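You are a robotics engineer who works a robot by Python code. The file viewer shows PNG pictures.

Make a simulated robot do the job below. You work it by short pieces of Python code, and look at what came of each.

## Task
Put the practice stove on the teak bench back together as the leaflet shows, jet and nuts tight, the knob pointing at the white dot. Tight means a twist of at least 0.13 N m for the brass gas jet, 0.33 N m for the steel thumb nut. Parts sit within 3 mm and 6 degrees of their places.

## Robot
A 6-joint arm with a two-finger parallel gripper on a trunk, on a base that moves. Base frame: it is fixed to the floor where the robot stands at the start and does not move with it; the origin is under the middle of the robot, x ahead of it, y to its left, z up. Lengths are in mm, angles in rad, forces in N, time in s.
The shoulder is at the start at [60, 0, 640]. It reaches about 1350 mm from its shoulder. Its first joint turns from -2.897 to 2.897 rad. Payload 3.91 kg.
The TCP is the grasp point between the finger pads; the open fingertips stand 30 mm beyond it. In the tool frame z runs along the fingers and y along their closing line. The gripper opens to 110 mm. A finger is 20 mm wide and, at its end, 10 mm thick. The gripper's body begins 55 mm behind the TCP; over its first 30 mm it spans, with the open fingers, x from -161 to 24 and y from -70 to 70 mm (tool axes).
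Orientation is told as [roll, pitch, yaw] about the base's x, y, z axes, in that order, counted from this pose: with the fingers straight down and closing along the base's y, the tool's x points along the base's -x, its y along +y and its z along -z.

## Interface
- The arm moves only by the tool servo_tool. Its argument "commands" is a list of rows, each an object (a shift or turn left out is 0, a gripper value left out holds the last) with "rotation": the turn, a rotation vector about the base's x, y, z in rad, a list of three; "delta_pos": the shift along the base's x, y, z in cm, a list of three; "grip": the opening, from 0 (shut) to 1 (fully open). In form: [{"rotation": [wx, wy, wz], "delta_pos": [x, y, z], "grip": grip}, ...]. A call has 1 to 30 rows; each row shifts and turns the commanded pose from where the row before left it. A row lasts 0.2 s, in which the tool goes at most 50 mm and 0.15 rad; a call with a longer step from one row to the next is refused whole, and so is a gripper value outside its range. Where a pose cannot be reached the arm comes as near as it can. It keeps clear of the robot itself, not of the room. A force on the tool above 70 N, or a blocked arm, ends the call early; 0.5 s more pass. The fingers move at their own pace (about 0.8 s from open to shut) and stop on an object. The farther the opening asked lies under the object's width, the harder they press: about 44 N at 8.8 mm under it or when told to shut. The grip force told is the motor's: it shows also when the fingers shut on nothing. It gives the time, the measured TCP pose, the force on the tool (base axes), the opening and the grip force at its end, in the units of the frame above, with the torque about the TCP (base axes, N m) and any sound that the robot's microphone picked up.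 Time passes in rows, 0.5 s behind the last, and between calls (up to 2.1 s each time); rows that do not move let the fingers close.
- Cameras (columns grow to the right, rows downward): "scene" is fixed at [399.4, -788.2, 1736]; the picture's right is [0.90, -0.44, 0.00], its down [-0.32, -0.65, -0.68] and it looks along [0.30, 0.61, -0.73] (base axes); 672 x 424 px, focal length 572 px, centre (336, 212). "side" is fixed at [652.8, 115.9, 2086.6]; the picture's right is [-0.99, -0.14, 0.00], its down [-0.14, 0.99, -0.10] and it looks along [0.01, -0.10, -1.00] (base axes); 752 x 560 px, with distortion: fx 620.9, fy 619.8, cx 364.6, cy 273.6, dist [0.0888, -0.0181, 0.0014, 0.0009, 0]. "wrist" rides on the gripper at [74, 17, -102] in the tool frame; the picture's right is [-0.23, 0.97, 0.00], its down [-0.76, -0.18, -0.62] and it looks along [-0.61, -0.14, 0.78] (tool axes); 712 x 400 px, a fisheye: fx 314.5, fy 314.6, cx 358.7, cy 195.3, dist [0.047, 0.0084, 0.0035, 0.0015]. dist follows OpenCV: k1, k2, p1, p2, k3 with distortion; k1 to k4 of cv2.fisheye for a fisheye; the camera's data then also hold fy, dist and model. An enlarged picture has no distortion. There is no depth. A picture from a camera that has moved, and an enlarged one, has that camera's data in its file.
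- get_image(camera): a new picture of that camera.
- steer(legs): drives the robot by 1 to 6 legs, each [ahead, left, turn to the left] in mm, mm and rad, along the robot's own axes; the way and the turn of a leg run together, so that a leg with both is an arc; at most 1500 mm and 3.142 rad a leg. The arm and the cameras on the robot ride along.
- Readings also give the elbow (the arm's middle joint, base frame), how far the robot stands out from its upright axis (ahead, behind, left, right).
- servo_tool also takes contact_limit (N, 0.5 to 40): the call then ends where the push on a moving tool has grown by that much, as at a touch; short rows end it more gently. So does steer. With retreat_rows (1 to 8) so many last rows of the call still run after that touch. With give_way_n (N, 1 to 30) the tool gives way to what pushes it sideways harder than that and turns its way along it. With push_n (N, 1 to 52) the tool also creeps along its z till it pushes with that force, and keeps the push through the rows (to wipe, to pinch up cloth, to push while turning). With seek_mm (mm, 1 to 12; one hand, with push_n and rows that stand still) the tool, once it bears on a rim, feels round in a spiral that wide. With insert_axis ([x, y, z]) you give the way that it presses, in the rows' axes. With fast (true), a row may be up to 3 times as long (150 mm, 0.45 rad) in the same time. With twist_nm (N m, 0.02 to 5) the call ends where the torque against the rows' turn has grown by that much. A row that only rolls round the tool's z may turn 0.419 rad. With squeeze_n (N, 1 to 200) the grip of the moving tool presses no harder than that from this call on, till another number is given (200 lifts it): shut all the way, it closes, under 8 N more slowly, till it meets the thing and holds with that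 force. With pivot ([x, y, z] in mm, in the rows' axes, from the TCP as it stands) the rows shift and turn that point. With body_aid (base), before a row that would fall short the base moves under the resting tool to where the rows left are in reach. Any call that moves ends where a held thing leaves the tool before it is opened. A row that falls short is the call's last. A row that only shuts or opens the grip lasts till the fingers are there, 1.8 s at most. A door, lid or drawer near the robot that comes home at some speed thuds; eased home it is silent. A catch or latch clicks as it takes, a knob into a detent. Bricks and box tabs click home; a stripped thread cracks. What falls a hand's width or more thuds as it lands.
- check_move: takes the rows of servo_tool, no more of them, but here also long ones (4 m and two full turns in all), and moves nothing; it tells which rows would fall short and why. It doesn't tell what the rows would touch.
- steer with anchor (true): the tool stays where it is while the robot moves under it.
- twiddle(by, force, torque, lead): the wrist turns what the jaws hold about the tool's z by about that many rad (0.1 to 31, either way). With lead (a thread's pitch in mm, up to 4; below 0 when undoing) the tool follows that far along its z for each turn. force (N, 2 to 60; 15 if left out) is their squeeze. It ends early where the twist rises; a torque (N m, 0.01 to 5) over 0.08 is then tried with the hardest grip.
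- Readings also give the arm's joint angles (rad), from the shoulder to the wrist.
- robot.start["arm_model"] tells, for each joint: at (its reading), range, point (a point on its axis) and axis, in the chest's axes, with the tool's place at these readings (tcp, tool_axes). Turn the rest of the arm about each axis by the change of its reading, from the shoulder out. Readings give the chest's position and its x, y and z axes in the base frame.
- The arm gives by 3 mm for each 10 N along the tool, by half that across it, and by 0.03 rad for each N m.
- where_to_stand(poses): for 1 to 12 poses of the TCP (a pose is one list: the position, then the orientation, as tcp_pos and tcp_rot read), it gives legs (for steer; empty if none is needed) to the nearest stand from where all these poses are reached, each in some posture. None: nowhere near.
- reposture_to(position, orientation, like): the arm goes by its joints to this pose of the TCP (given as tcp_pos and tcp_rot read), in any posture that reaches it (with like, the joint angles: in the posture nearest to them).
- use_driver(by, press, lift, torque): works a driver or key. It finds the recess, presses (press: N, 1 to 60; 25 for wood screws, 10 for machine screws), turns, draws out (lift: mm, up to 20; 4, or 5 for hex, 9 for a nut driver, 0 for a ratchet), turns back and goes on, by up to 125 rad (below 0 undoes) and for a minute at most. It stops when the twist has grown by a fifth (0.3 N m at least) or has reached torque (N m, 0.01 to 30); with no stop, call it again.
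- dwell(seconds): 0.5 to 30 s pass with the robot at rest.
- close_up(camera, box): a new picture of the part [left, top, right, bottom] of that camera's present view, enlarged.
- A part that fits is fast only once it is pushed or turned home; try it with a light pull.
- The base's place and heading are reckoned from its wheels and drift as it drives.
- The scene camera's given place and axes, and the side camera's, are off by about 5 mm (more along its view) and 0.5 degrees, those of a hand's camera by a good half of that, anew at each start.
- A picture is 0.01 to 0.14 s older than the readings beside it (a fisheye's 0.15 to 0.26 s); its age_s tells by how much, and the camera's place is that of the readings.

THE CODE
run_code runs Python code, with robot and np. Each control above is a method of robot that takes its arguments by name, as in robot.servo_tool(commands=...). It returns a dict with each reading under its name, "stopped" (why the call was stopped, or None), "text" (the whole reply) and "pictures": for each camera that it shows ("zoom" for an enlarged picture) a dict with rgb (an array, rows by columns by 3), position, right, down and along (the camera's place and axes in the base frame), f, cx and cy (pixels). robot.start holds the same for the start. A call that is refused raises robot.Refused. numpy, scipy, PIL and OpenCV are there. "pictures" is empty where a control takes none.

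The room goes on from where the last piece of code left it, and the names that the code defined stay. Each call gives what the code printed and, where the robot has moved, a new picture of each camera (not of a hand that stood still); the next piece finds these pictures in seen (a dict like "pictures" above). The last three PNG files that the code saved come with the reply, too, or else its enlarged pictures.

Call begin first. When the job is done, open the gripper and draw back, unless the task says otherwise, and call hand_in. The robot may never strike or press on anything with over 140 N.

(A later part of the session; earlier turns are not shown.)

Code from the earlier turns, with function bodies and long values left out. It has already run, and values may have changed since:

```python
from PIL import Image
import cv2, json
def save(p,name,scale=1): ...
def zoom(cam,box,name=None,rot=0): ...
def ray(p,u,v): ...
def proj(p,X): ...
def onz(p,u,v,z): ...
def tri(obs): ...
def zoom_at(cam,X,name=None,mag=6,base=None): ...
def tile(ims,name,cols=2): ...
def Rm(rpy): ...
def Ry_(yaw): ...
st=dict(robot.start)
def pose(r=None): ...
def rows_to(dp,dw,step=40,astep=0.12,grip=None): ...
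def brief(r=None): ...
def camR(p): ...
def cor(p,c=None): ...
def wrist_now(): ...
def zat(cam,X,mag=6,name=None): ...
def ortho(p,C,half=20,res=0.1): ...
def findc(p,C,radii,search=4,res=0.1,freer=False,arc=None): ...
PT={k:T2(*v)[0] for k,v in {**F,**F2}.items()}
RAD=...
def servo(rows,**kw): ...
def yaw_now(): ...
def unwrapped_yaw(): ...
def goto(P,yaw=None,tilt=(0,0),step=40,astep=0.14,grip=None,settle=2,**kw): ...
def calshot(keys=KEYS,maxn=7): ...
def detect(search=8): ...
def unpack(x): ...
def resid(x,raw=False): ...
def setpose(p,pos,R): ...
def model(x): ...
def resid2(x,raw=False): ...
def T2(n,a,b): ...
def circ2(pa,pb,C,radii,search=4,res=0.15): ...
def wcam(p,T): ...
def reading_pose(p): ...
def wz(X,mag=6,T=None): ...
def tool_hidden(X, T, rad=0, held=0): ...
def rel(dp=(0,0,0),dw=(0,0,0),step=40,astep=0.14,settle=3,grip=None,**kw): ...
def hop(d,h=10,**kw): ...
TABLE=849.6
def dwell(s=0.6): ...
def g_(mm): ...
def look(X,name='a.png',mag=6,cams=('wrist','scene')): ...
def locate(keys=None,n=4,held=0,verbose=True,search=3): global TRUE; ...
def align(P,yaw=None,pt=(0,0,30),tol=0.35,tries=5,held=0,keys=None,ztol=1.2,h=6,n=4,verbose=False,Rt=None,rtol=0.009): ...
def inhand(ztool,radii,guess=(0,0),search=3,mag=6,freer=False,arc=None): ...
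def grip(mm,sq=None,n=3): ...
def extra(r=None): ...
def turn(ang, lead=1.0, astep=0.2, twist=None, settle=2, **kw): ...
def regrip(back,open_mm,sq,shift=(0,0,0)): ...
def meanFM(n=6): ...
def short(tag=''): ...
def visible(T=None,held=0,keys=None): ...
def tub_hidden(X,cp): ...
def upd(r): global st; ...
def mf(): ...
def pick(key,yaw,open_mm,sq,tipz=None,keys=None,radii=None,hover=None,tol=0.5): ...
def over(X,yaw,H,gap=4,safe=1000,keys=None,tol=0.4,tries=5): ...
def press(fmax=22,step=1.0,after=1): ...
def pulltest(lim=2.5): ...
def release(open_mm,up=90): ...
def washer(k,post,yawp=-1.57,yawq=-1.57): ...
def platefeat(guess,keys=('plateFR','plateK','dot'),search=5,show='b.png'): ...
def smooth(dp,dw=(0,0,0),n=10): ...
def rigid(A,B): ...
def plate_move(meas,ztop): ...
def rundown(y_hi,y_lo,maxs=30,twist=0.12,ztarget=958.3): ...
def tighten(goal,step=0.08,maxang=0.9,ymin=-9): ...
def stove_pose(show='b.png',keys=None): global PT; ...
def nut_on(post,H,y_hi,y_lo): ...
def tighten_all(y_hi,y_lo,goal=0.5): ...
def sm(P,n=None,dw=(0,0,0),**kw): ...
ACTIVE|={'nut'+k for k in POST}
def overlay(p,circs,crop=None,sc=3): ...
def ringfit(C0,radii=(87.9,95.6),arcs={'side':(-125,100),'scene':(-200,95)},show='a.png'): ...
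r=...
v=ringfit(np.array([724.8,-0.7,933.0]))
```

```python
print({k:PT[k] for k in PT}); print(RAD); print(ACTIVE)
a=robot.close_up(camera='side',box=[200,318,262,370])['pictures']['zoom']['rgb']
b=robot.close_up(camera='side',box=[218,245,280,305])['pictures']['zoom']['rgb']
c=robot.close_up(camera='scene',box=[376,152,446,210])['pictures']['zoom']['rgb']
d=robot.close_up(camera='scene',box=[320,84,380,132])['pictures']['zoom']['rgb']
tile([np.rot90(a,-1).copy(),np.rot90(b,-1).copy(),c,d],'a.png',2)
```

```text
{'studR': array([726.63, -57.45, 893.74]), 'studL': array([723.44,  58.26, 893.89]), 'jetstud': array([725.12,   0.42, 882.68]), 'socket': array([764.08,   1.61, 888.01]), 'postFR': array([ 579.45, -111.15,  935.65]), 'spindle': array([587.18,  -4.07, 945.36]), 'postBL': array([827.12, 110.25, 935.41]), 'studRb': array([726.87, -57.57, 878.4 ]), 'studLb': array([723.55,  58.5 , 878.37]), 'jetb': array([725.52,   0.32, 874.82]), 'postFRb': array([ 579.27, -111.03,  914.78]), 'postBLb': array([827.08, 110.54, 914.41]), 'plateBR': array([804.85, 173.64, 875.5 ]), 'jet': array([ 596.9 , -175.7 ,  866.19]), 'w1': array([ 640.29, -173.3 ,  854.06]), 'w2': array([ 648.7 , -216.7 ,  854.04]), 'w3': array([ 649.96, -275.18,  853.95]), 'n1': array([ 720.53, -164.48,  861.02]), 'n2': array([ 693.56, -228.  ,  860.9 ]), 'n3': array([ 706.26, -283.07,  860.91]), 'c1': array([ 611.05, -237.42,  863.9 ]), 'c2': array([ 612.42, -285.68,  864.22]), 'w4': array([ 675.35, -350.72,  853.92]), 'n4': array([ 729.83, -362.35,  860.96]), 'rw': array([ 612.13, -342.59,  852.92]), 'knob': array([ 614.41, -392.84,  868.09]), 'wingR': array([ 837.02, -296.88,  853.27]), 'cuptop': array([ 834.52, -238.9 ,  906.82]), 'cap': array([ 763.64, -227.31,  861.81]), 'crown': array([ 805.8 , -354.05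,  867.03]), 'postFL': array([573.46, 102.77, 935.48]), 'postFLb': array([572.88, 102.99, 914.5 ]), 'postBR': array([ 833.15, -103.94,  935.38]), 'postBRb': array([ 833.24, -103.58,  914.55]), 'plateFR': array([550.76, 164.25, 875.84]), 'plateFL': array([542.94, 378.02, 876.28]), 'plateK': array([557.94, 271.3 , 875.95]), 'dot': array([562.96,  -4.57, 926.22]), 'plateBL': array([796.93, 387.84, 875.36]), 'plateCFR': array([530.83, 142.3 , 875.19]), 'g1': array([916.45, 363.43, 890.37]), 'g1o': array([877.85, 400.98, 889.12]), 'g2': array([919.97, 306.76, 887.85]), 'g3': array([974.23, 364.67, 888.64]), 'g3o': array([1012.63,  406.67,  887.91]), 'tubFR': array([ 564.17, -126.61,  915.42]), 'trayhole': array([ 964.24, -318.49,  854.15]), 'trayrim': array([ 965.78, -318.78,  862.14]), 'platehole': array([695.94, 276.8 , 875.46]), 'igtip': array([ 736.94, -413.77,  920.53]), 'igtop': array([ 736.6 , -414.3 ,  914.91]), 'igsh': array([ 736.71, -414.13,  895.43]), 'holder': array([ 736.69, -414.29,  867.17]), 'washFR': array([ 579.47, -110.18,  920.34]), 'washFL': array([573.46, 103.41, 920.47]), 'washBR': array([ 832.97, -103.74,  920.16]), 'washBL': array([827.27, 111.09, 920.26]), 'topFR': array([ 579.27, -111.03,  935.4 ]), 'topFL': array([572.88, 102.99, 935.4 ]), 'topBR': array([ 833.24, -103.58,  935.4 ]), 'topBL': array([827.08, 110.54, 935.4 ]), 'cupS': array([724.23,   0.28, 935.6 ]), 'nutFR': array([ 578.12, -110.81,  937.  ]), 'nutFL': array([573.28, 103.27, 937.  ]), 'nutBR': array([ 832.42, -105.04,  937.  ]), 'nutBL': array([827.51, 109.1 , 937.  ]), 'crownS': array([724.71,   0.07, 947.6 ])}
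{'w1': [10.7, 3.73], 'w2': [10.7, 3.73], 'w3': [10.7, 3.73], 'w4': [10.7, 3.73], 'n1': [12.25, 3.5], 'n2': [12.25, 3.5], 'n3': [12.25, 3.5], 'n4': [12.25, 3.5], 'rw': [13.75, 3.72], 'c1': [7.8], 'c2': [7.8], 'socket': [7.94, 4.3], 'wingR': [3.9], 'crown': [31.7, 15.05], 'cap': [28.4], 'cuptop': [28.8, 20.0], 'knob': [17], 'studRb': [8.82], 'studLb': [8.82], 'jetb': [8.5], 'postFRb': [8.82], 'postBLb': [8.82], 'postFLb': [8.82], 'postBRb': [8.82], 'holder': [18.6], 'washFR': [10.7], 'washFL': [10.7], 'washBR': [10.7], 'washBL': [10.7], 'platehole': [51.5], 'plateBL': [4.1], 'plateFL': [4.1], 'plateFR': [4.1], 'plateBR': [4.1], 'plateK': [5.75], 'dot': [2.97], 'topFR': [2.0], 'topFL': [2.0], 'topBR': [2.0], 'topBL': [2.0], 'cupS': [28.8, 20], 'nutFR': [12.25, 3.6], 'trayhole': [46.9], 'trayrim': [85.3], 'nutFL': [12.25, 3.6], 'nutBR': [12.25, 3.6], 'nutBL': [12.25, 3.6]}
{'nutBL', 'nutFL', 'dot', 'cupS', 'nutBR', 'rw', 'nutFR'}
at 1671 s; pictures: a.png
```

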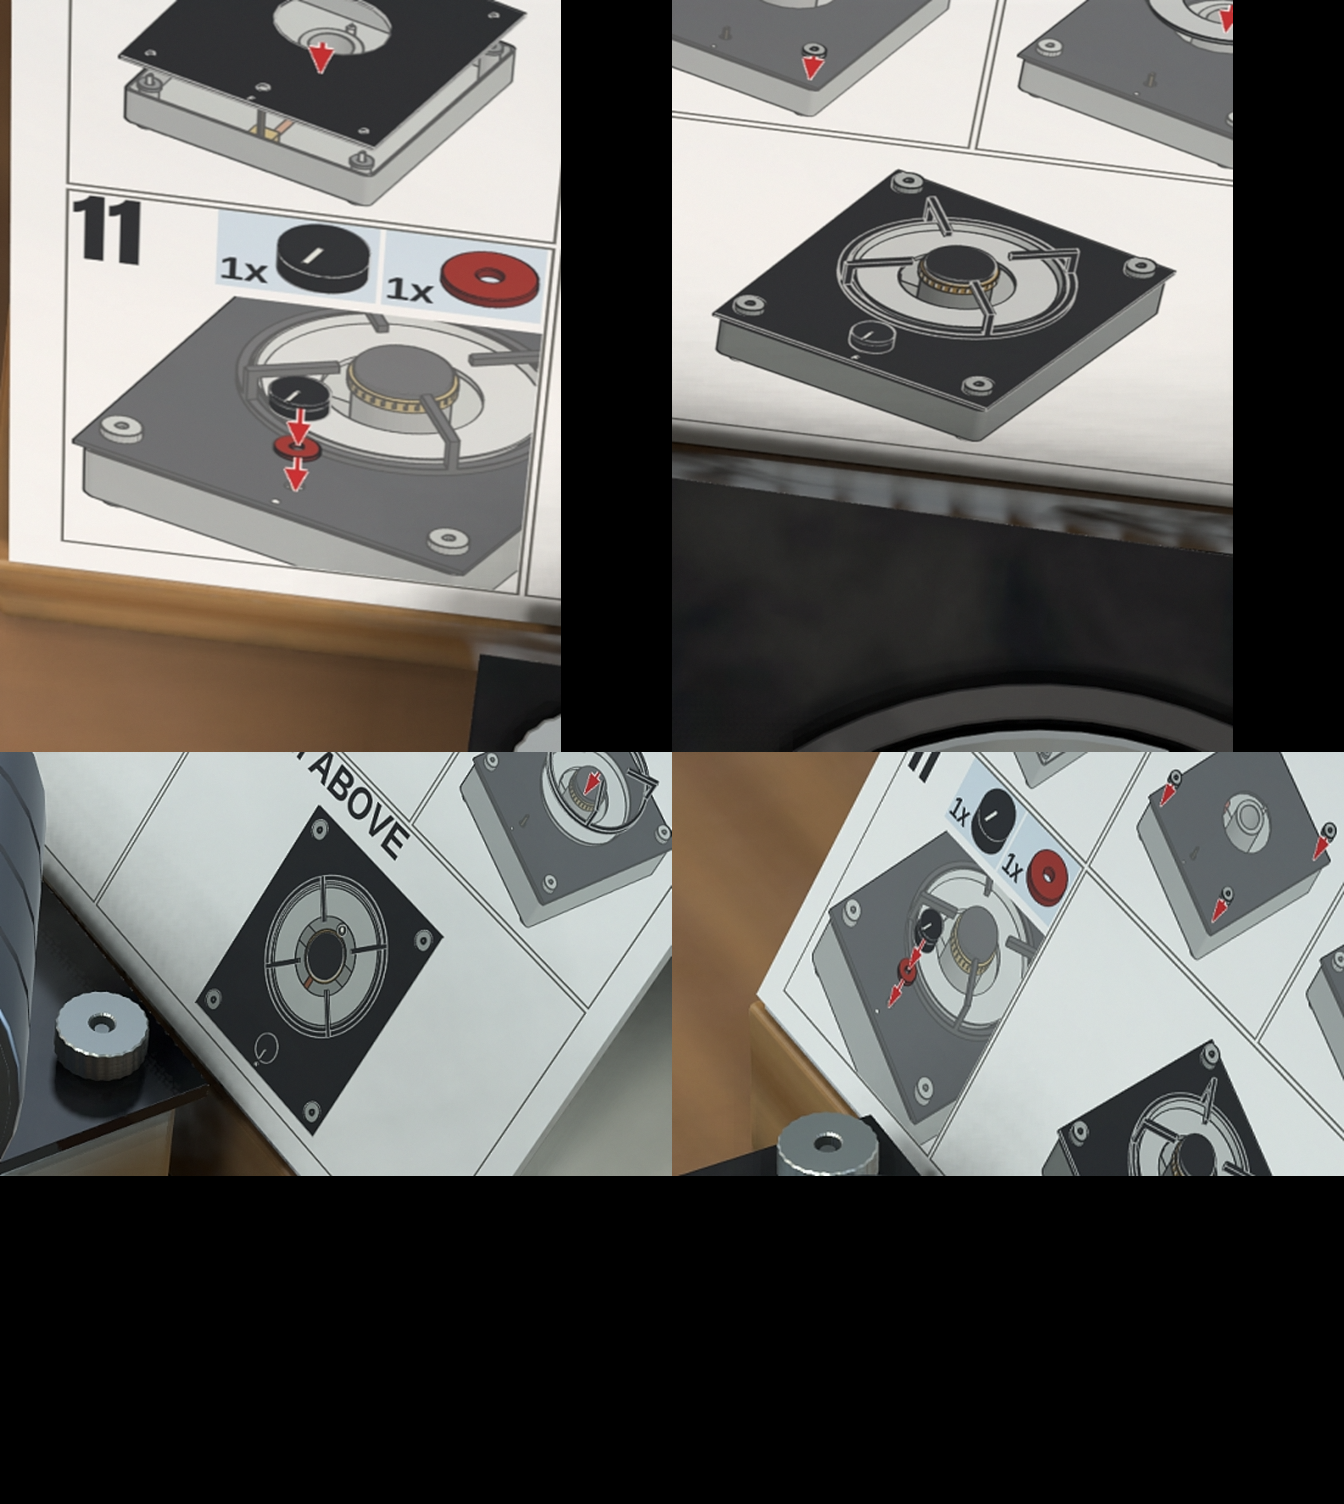

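```python
ACTIVE.discard('cupS')
ims=[]
p=zat('side',np.array([578,-4,935.]),mag=6); c=cor(p)
for k,C,r in [('spindle',np.array([586.8,-3.6,945.4]),[2.0]),('dot',np.array([562.5,-4.3,926]),[2.97]),('hole',np.array([586.8,-3.6,925.7]),[5.75])]:
    X,rs,ov,s=findc(c,C,r,search=2,res=0.05,freer=True); print(k,X,rs,s); ims.append(cv2.resize(ov,(400,400)))
for k in ['nutFR','nutFL','nutBR','nutBL']:
    p=zat('side',PT[k],mag=6); X,rs,ov,s=findc(cor(p),PT[k],RAD[k],search=2,res=0.1,freer=True); print(k,X,X-PT[k],rs); ims.append(cv2.resize(ov,(400,400)))
p=zat('scene',PT['knob'],mag=6); X,rs,ov,s=findc(cor(p),PT['knob'],[17.4],search=2,res=0.1,freer=True); print('knob',X,rs); ims.append(cv2.resize(ov,(400,400)))
tile(ims,'a.png',4)
Image.fromarray(p['rgb']).save('b.png')
```

```text
spindle [586.59  -3.46 945.4 ] [2.01] 3.021252304078565
dot [562.58  -4.04 926.  ] [2.96] 5.705278461431506
hole [587.7   -3.36 925.7 ] [5.7] 2.334602503661665
nutFR [ 578.16 -110.83  937.  ] [ 0.04 -0.02  0.  ] [12.55  3.68]
nutFL [573.29 103.29 937.  ] [0.02 0.02 0.  ] [12.52  3.58]
nutBR [ 832.46 -104.98  937.  ] [0.04 0.06 0.  ] [12.53  3.51]
nutBL [827.55 109.13 937.  ] [0.04 0.04 0.  ] [12.58  3.65]
knob [ 614.65 -393.56  868.09] [17.3]
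at 1671 s; pictures: a.png, b.png
```

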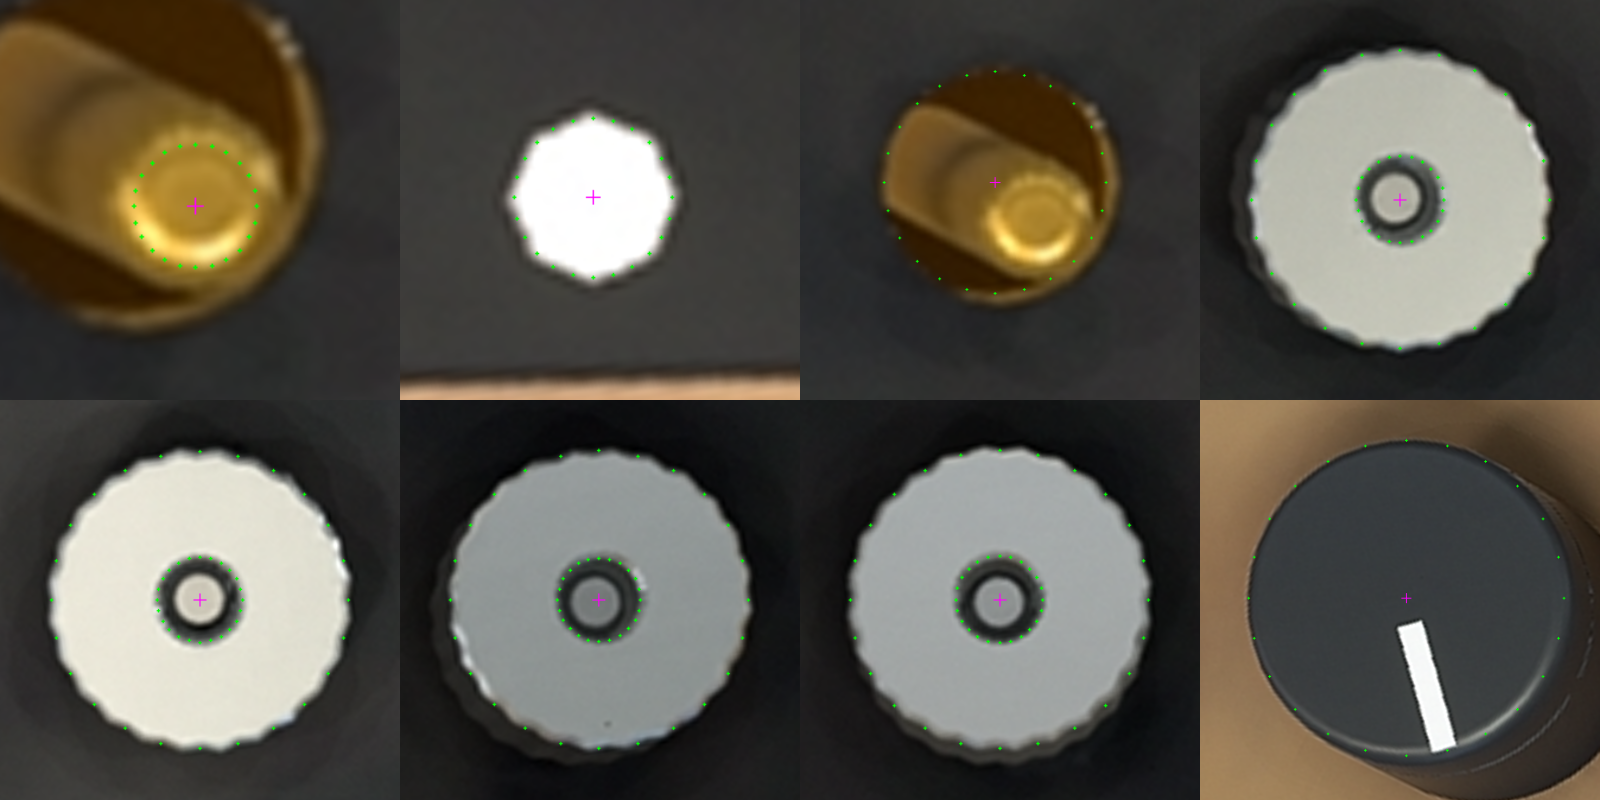

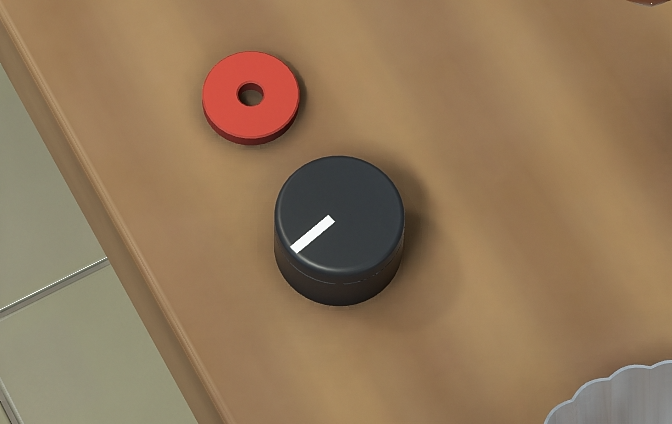

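```python
PT['spindle']=np.array([586.72,-3.5,945.4]); RAD['spindle']=[2.0]
PT['dot']=np.array([562.58,-4.04,926.0]); RAD['knob']=[17.4]
res=pick('rw',-1.57,40,20,tipz=TABLE+0.9,keys=['rw']); print(res); brief()
```

```text
align err [ 0.59  0.74 -0.43] rot [6.98 1.46 4.11]
  align err [-0.19  0.38 -0.1 ] rot [-0.9   2.94 -1.63]
locate ['rw'] P [ 612.72 -341.5   881.34] rpy(mrad) [    3.48    -0.48 -1568.36] d [ 0.07  0.19 -0.12] maxres 0.01
in tool before grip [-1.08 -0.69 28.41] tip z 851.3397442634304
w 27.1 gf 16.7 [0.8, 0.2, 0.0]
in hand [-2.02 -0.04 28.41] w 27.1
(array([-2.02, -0.04, 31.74]), array([-2.02, -0.04, 28.41]))
t 1683.4 p [ 612.6 -342.6  918.1] rot [0.003, 0.001, -1.567] F [0.6, -1.1, 0.2] M [0.0, 0.02, 0.03] w 27.1 gf 16.6 stop None
at 1683 s; pictures: scene, wrist, side, hand.png
```

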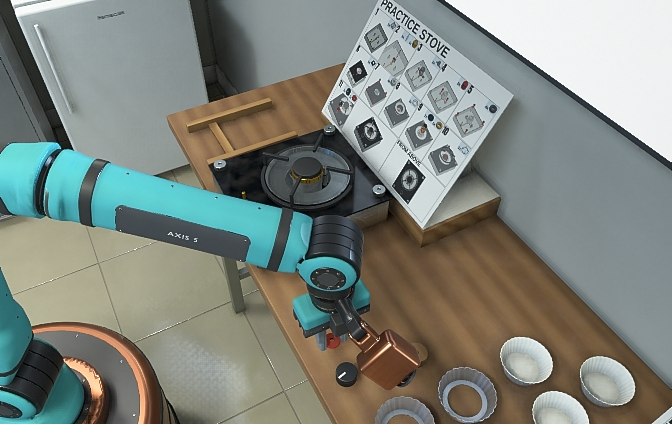

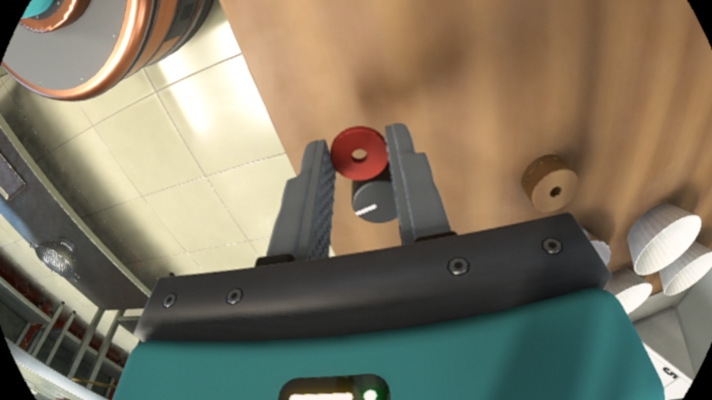

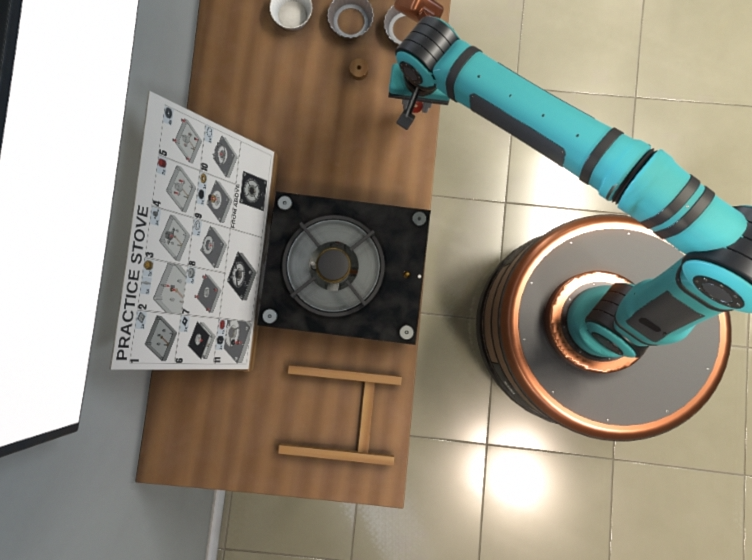

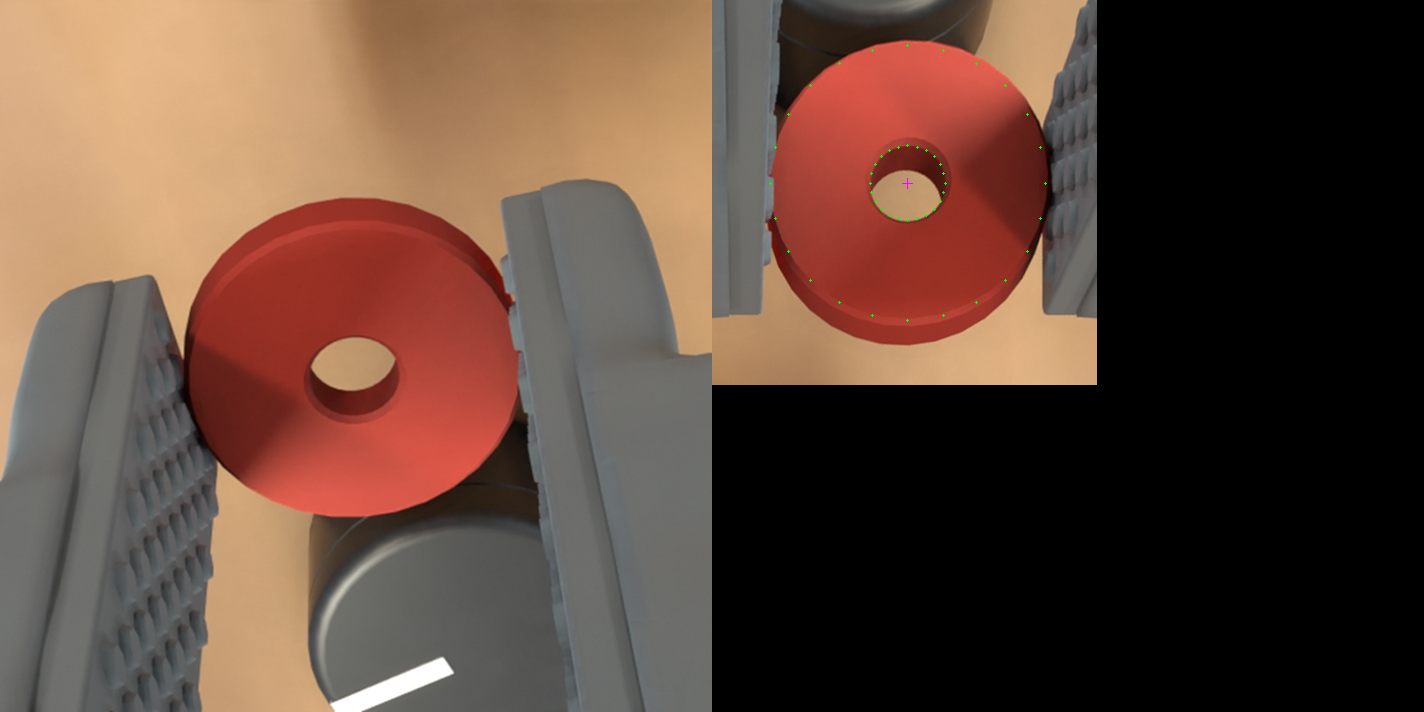

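```python
H=np.array([-1.8,-0.04,31.74])
rel((0,0,1040-st['tcp_pos'][2]),step=30)
T=over(PT['spindle'],0.0,H,gap=32,safe=1040,keys=['spindle','dot','nutFR','nutFL'])
brief()
```

```text
locate ['spindle', 'dot', 'nutFR', 'nutFL'] P [ 587.07   -5.34 1016.24] rpy(mrad) [ 2.4   0.49 -2.75] d [ 0.12 -0.01 -0.82] maxres 0.18
  align err [-2.14  1.8  -7.1 ] rot [-2.4  -0.49  2.75]
locate ['spindle', 'dot', 'nutFR', 'nutFL'] P [ 585.03   -3.6  1009.15] rpy(mrad) [ 1.68 -0.11 -3.4 ] d [-0.27 -0.83  0.75] maxres 0.92
  align err [-0.11  0.1  -0.01] rot [-1.68  0.11  3.4 ]
t 1692.6 p [ 585.5   -2.2 1008.4] rot [0.001, -0.002, -0.003] F [0.5, 0.1, -1.0] M [0.01, 0.01, -0.03] w 27.1 gf 16.2 stop None
at 1693 s; pictures: scene, wrist, side, b.png
```

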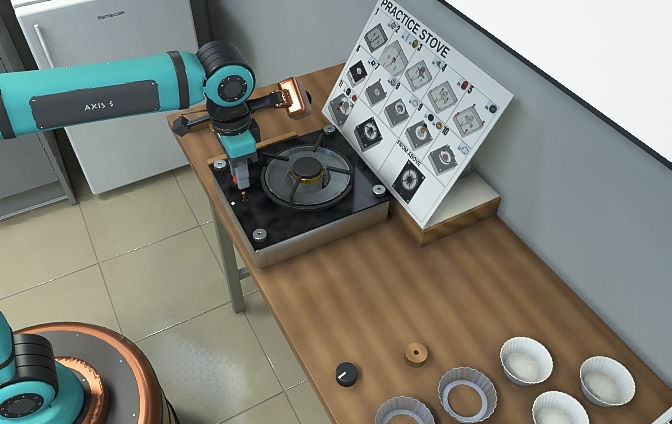

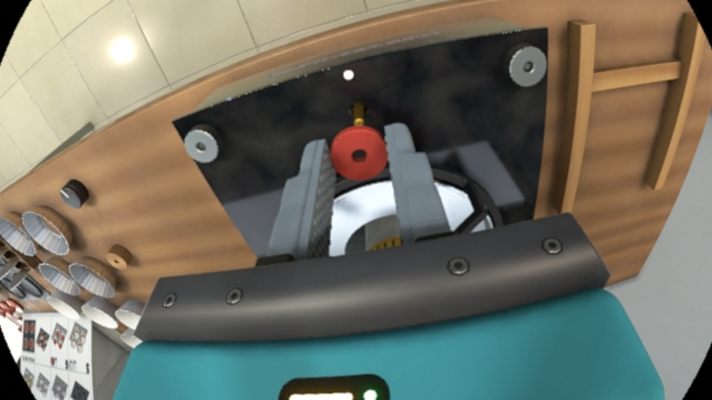

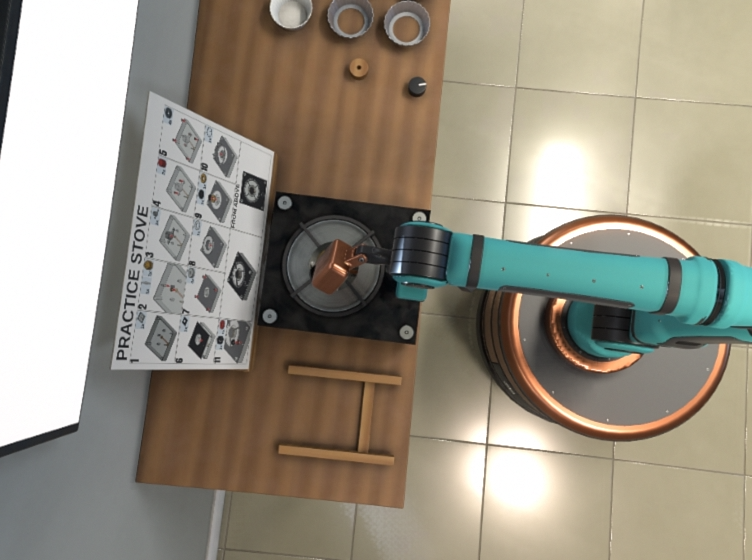

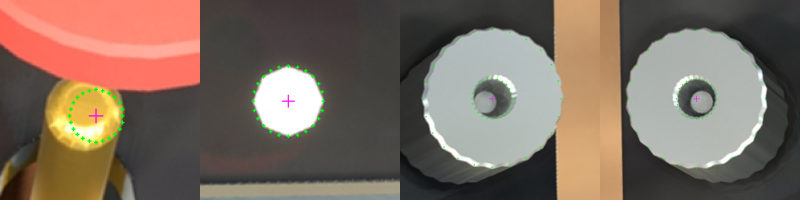

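```python
K=['dot','nutFR','nutFL']
rel((0,0,-27),step=7)
T=align(PT['spindle']+[0,0,3],0.0,pt=H,held=1,tol=0.35,tries=5,keys=K,h=3,ztol=1.2,verbose=True)
p=zat('scene',PT['spindle'],mag=6); q=wz(PT['spindle'],4)
tile([p['rgb'],q['rgb']],'a.png')
```

```text
locate ['dot', 'nutFR', 'nutFL'] P [584.48  -4.09 981.8 ] rpy(mrad) [ 2.79 -1.3  -3.11] d [-0.41 -0.72  0.15] maxres 0.29
  align err [ 0.4   0.55 -1.67] rot [-2.78  1.3   3.11]
locate ['dot', 'nutFR', 'nutFL'] P [584.95  -3.78 981.27] rpy(mrad) [ 1.75 -0.74 -3.39] d [-0.04 -0.79 -0.67] maxres 0.28
  align err [-0.05  0.27 -1.13] rot [-1.75  0.74  3.39]
at 1697 s; pictures: scene, wrist, side, a.png
```

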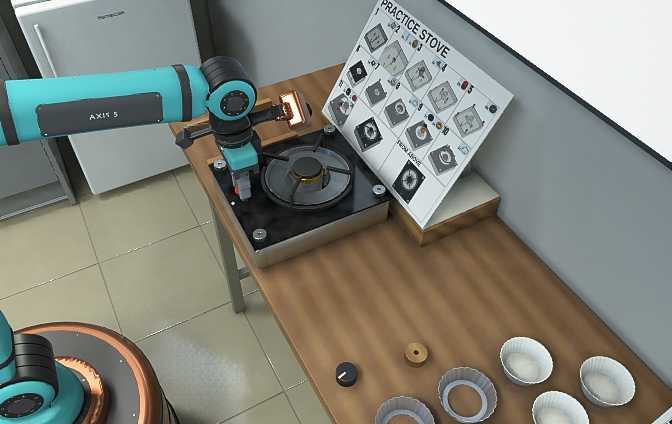

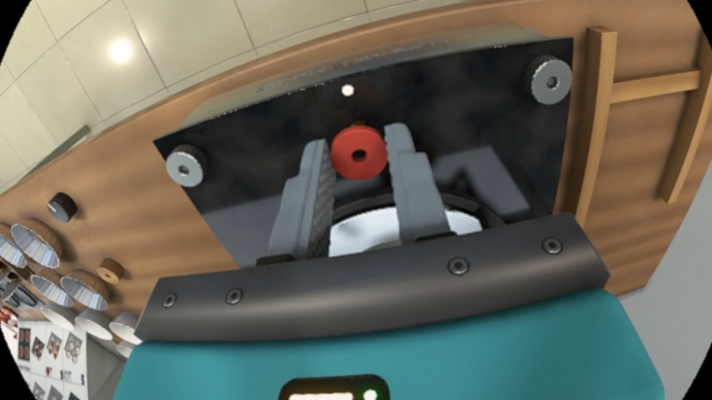

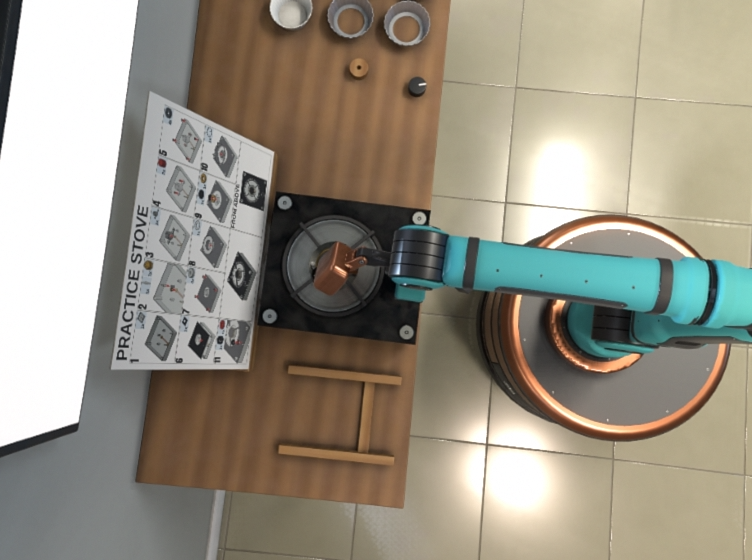

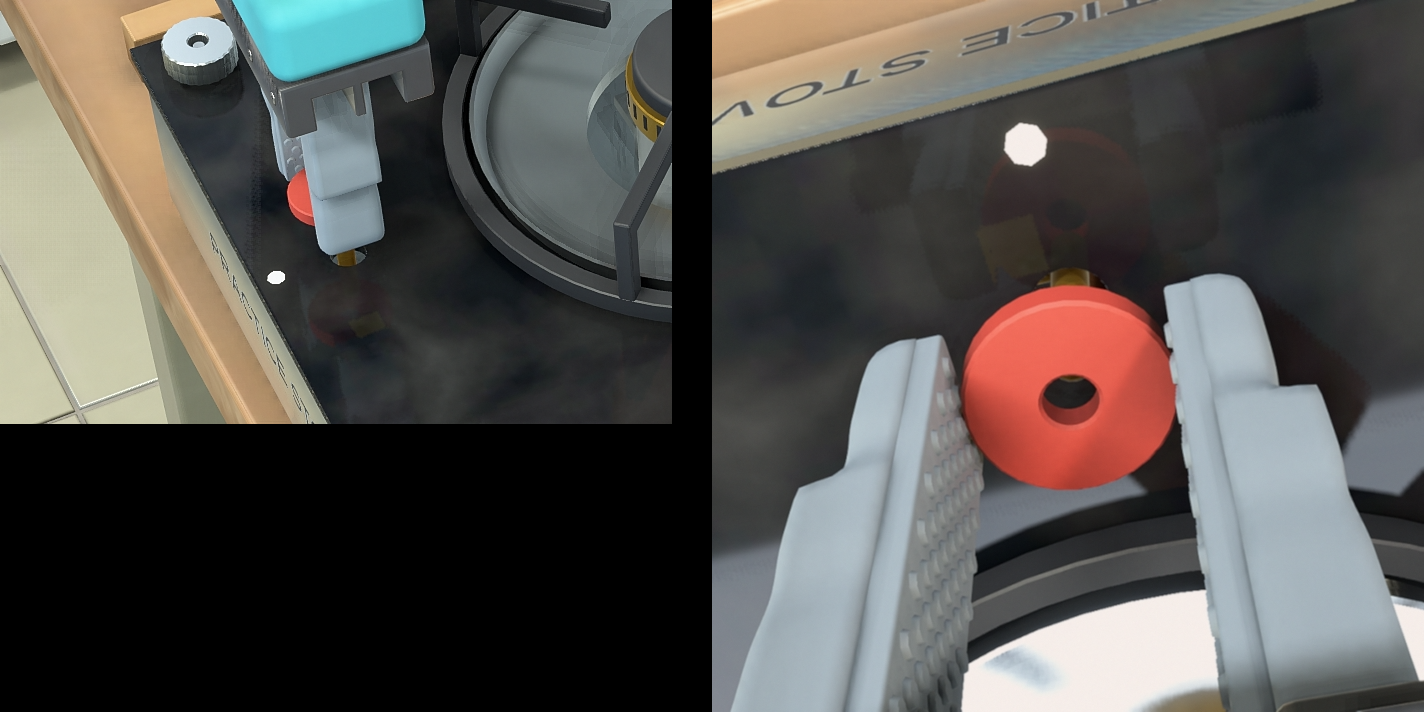

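```python
r=rel((0,0,-10),step=1.5,contact_limit=2.5); brief(); print(mf())
q=wz(pose()[0]+[0,0,-28],5)
Image.fromarray(q['rgb']).save('a.png')
```

```text
STOPPED: stopped in row 8: the force on the tool changed by as much as was asked; the commanded pose now lies on the row's line, as far along as the tool got
t 1698.8 p [585.7  -2.6 973.6] rot [0.001, -0.002, -0.003] F [1.1, 0.0, 0.7] M [-0.04, -0.01, 0.02] w 27.1 gf 16.6 stop stopped in row 8: the force on the tool changed by as much as was asked; the commanded pose now lies on the row's line, as far along as the tool got
[1.1 0.  0.7]
at 1699 s; pictures: scene, wrist, side, a.png
```

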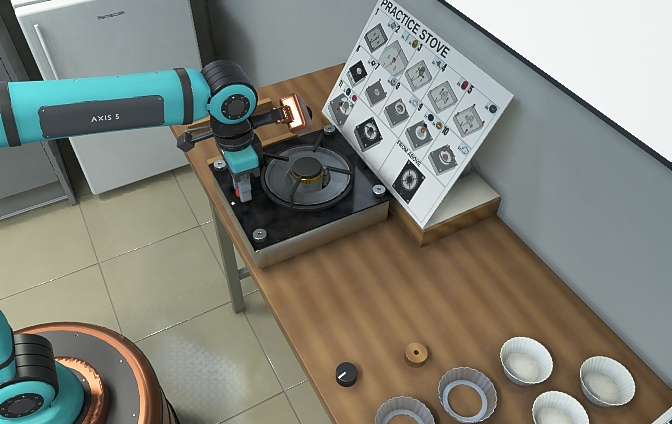

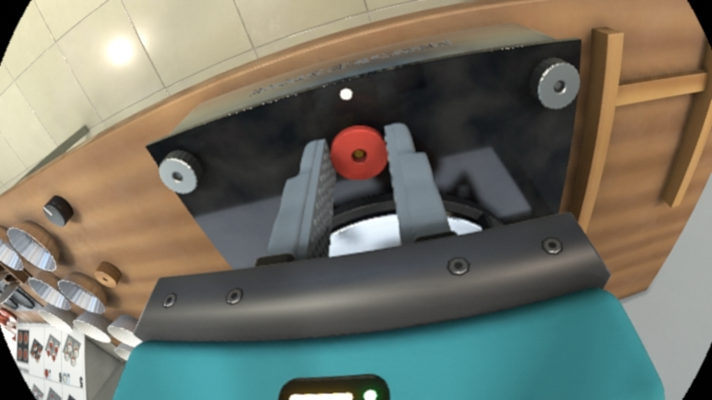

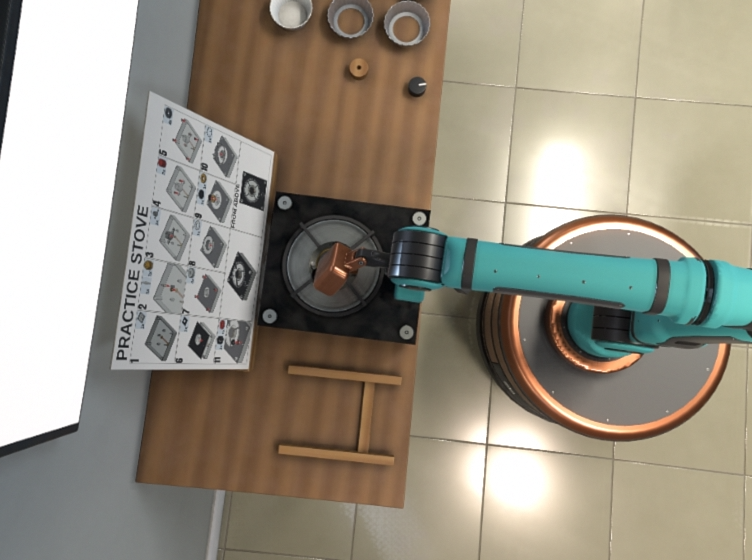

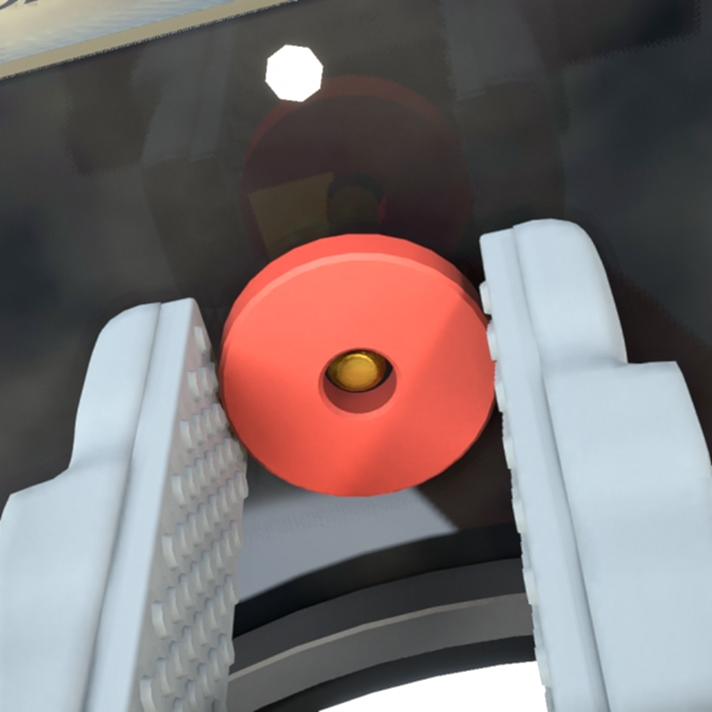

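```python
dwell(1.5); print(mf())
T=locate(K,held=1); print(T[0]+T[1]@H)
X,rs,ov,p=inhand(27.9,[13.9,3.9],guess=(-1.8,0),freer=True); print(X,rs)
tile([p['rgb'],ov],'a.png')
```

```text
[ 0.74 -0.81  0.68]
locate ['dot', 'nutFR', 'nutFL'] P [585.69  -2.99 973.67] rpy(mrad) [ 2.49 -1.21 -3.01] d [ 0.69 -0.32 -0.25] maxres 0.36
[587.53  -2.96 941.94]
[-1.55 -0.04 27.9 ] [14.18  3.78]
at 1701 s; pictures: scene, wrist, side, a.png
```

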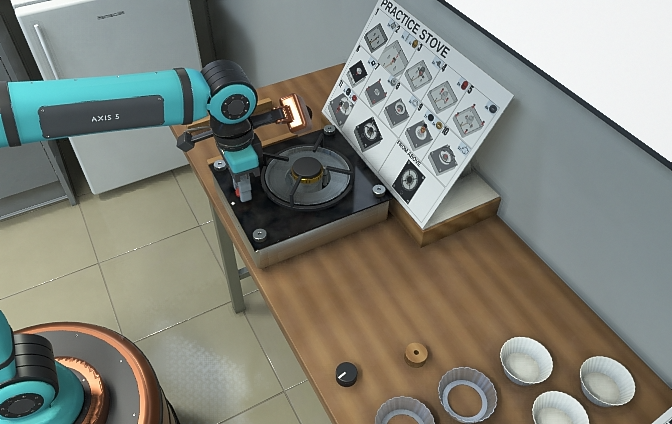

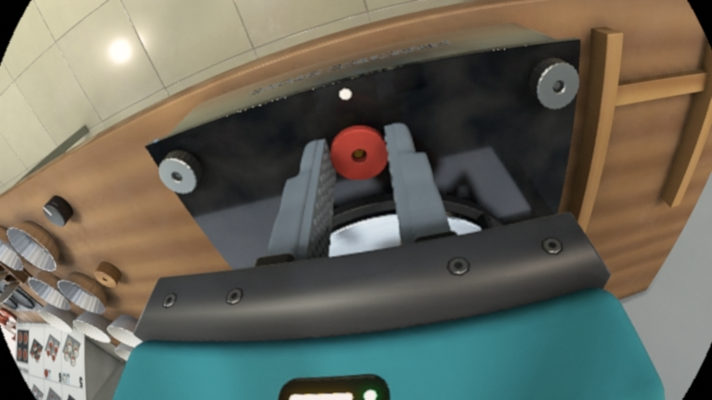

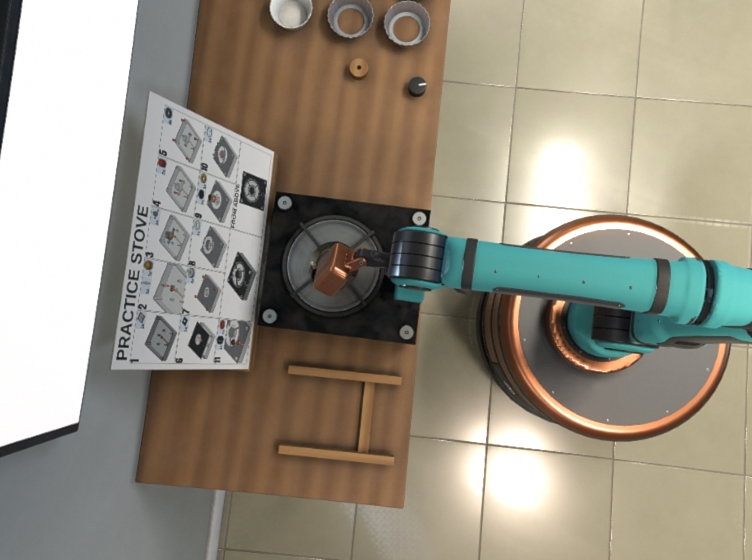

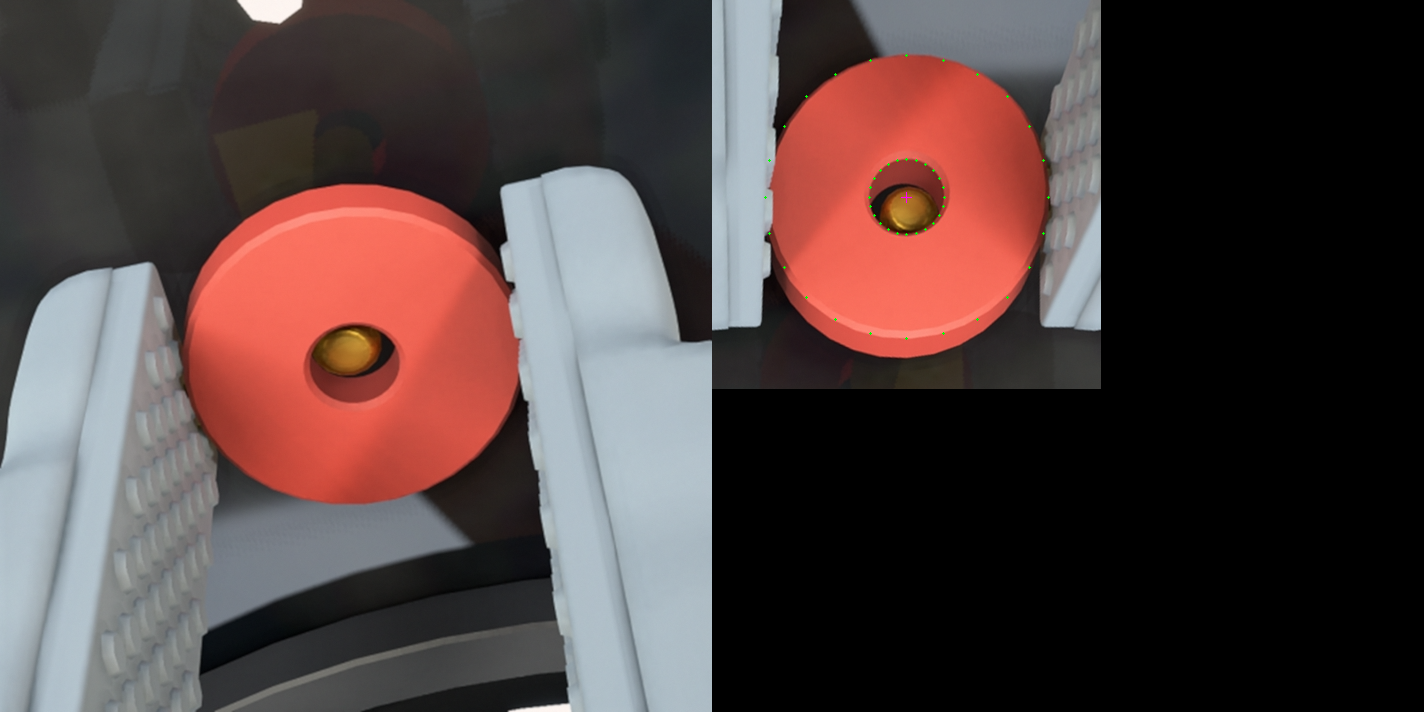

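```python
rel((0,-0.4,0),step=0.4); print(mf())
for i in range(4):
    rel((0,0,-0.8),step=0.4); f=mf(); print(f,st['tcp_pos'])
    if f[2]>2.5: break
T=locate(K,held=1); print(T[0]+T[1]@H)
X,rs,ov,p=inhand(27.9,[13.9,3.9],guess=(-1.8,0),freer=True); print(X,rs)
tile([p['rgb'],ov],'a.png')
```

```text
[1.16 0.42 0.61]
[0.95 0.51 0.64] [585.4, -2.8, 973.8]
[ 0.9  -0.02  2.2 ] [585.0, -3.8, 972.6]
[ 0.68 -0.53  0.29] [586.0, -2.5, 972.0]
[ 0.91 -0.29  0.66] [586.4, -2.8, 971.5]
locate ['dot', 'nutFR', 'nutFL'] P [585.55  -3.78 970.57] rpy(mrad) [ 3.15 -2.4  -3.39] d [-0.49 -0.33 -0.53] maxres 0.39
[587.43  -3.73 938.83]
[-1.55 -0.03 27.9 ] [14.18  3.77]
at 1707 s; pictures: scene, wrist, side, a.png
```

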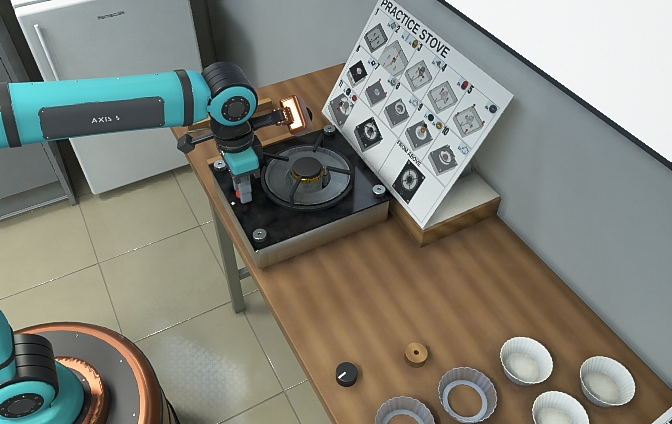

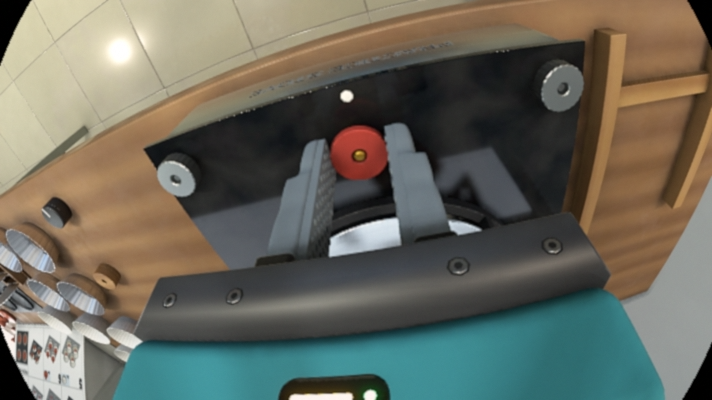

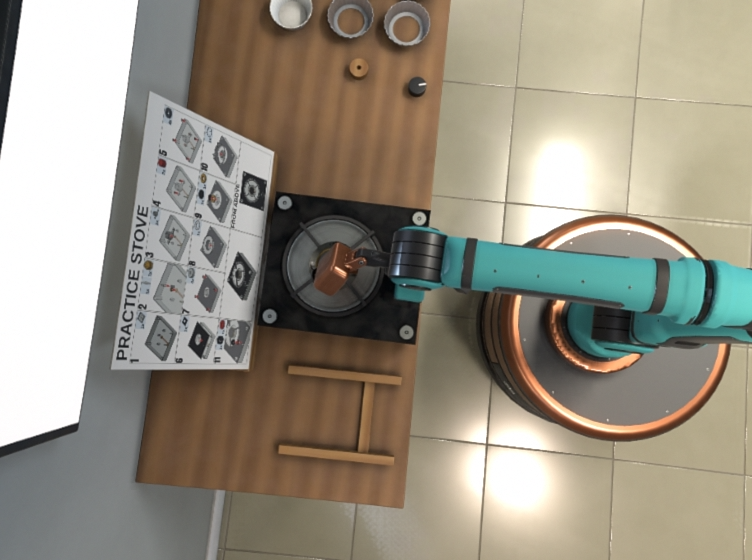

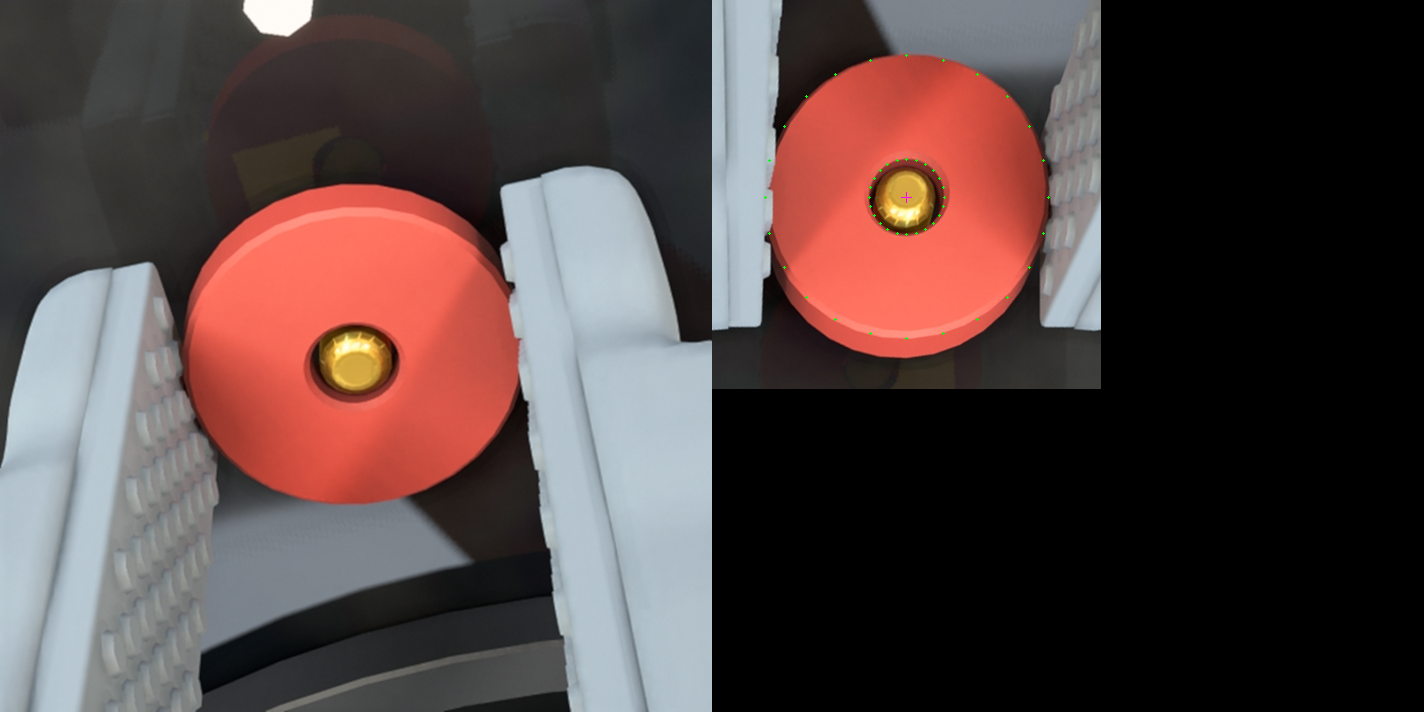

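```python
rel((0.4,0,0),step=0.4); print(mf())
for i in range(5):
    r=rel((0,0,-2.2),step=0.75); f=mf(); print(f,st['tcp_pos'])
    if f[2]>3: break
    d=np.clip(f[:2]*0.25,-0.4,0.4)
    if np.abs(f[:2]).max()>0.7: rel((d[0],d[1],0),step=0.5)
if f[2]<3:
  for i in range(10):
    r=rel((0,0,-0.7),step=0.35); f=mf(); print(f,st['tcp_pos'])
    if f[2]>2.5: break
T=locate(K,held=1); print(T[0]+T[1]@H)
p=zat('scene',PT['spindle']-[0,0,15],mag=6); q=wz(pose()[0]+[0,0,-28],4)
tile([p['rgb'],q['rgb']],'a.png')
```

```text
[ 0.91 -0.14  0.36]
[0.65 0.05 0.43] [587.1, -2.8, 969.0]
[ 0.43 -0.77  0.27] [586.3, -2.1, 966.4]
[ 0.44 -0.81  0.11] [587.0, -2.6, 965.0]
[ 0.06  0.28 -0.3 ] [587.0, -3.4, 962.5]
[-0.18  0.42 -0.07] [586.5, -3.1, 961.5]
[ 0.36  0.15 -0.52] [586.8, -4.4, 960.0]
[ 0.28 -0.07 -0.07] [588.0, -3.7, 958.2]
[-0.18 -0.19  0.24] [588.0, -3.2, 958.1]
[-0.07 -0.02  0.27] [587.0, -3.4, 957.0]
[-0.26 -0.12 -0.01] [587.0, -3.4, 957.0]
[-0.43 -0.01  0.03] [586.6, -3.9, 956.9]
[ 0.41 -0.46  0.2 ] [586.2, -2.5, 955.3]
[-1.48  2.2   2.77] [586.3, -2.7, 955.3]
locate ['dot', 'nutFR', 'nutFL'] P [586.11  -3.91 956.27] rpy(mrad) [ 1.75 -0.2  -4.67] d [-0.13 -0.54  0.51] maxres 0.43
[587.92  -3.9  924.53]
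at 1725 s; pictures: scene, wrist, side, a.png
```

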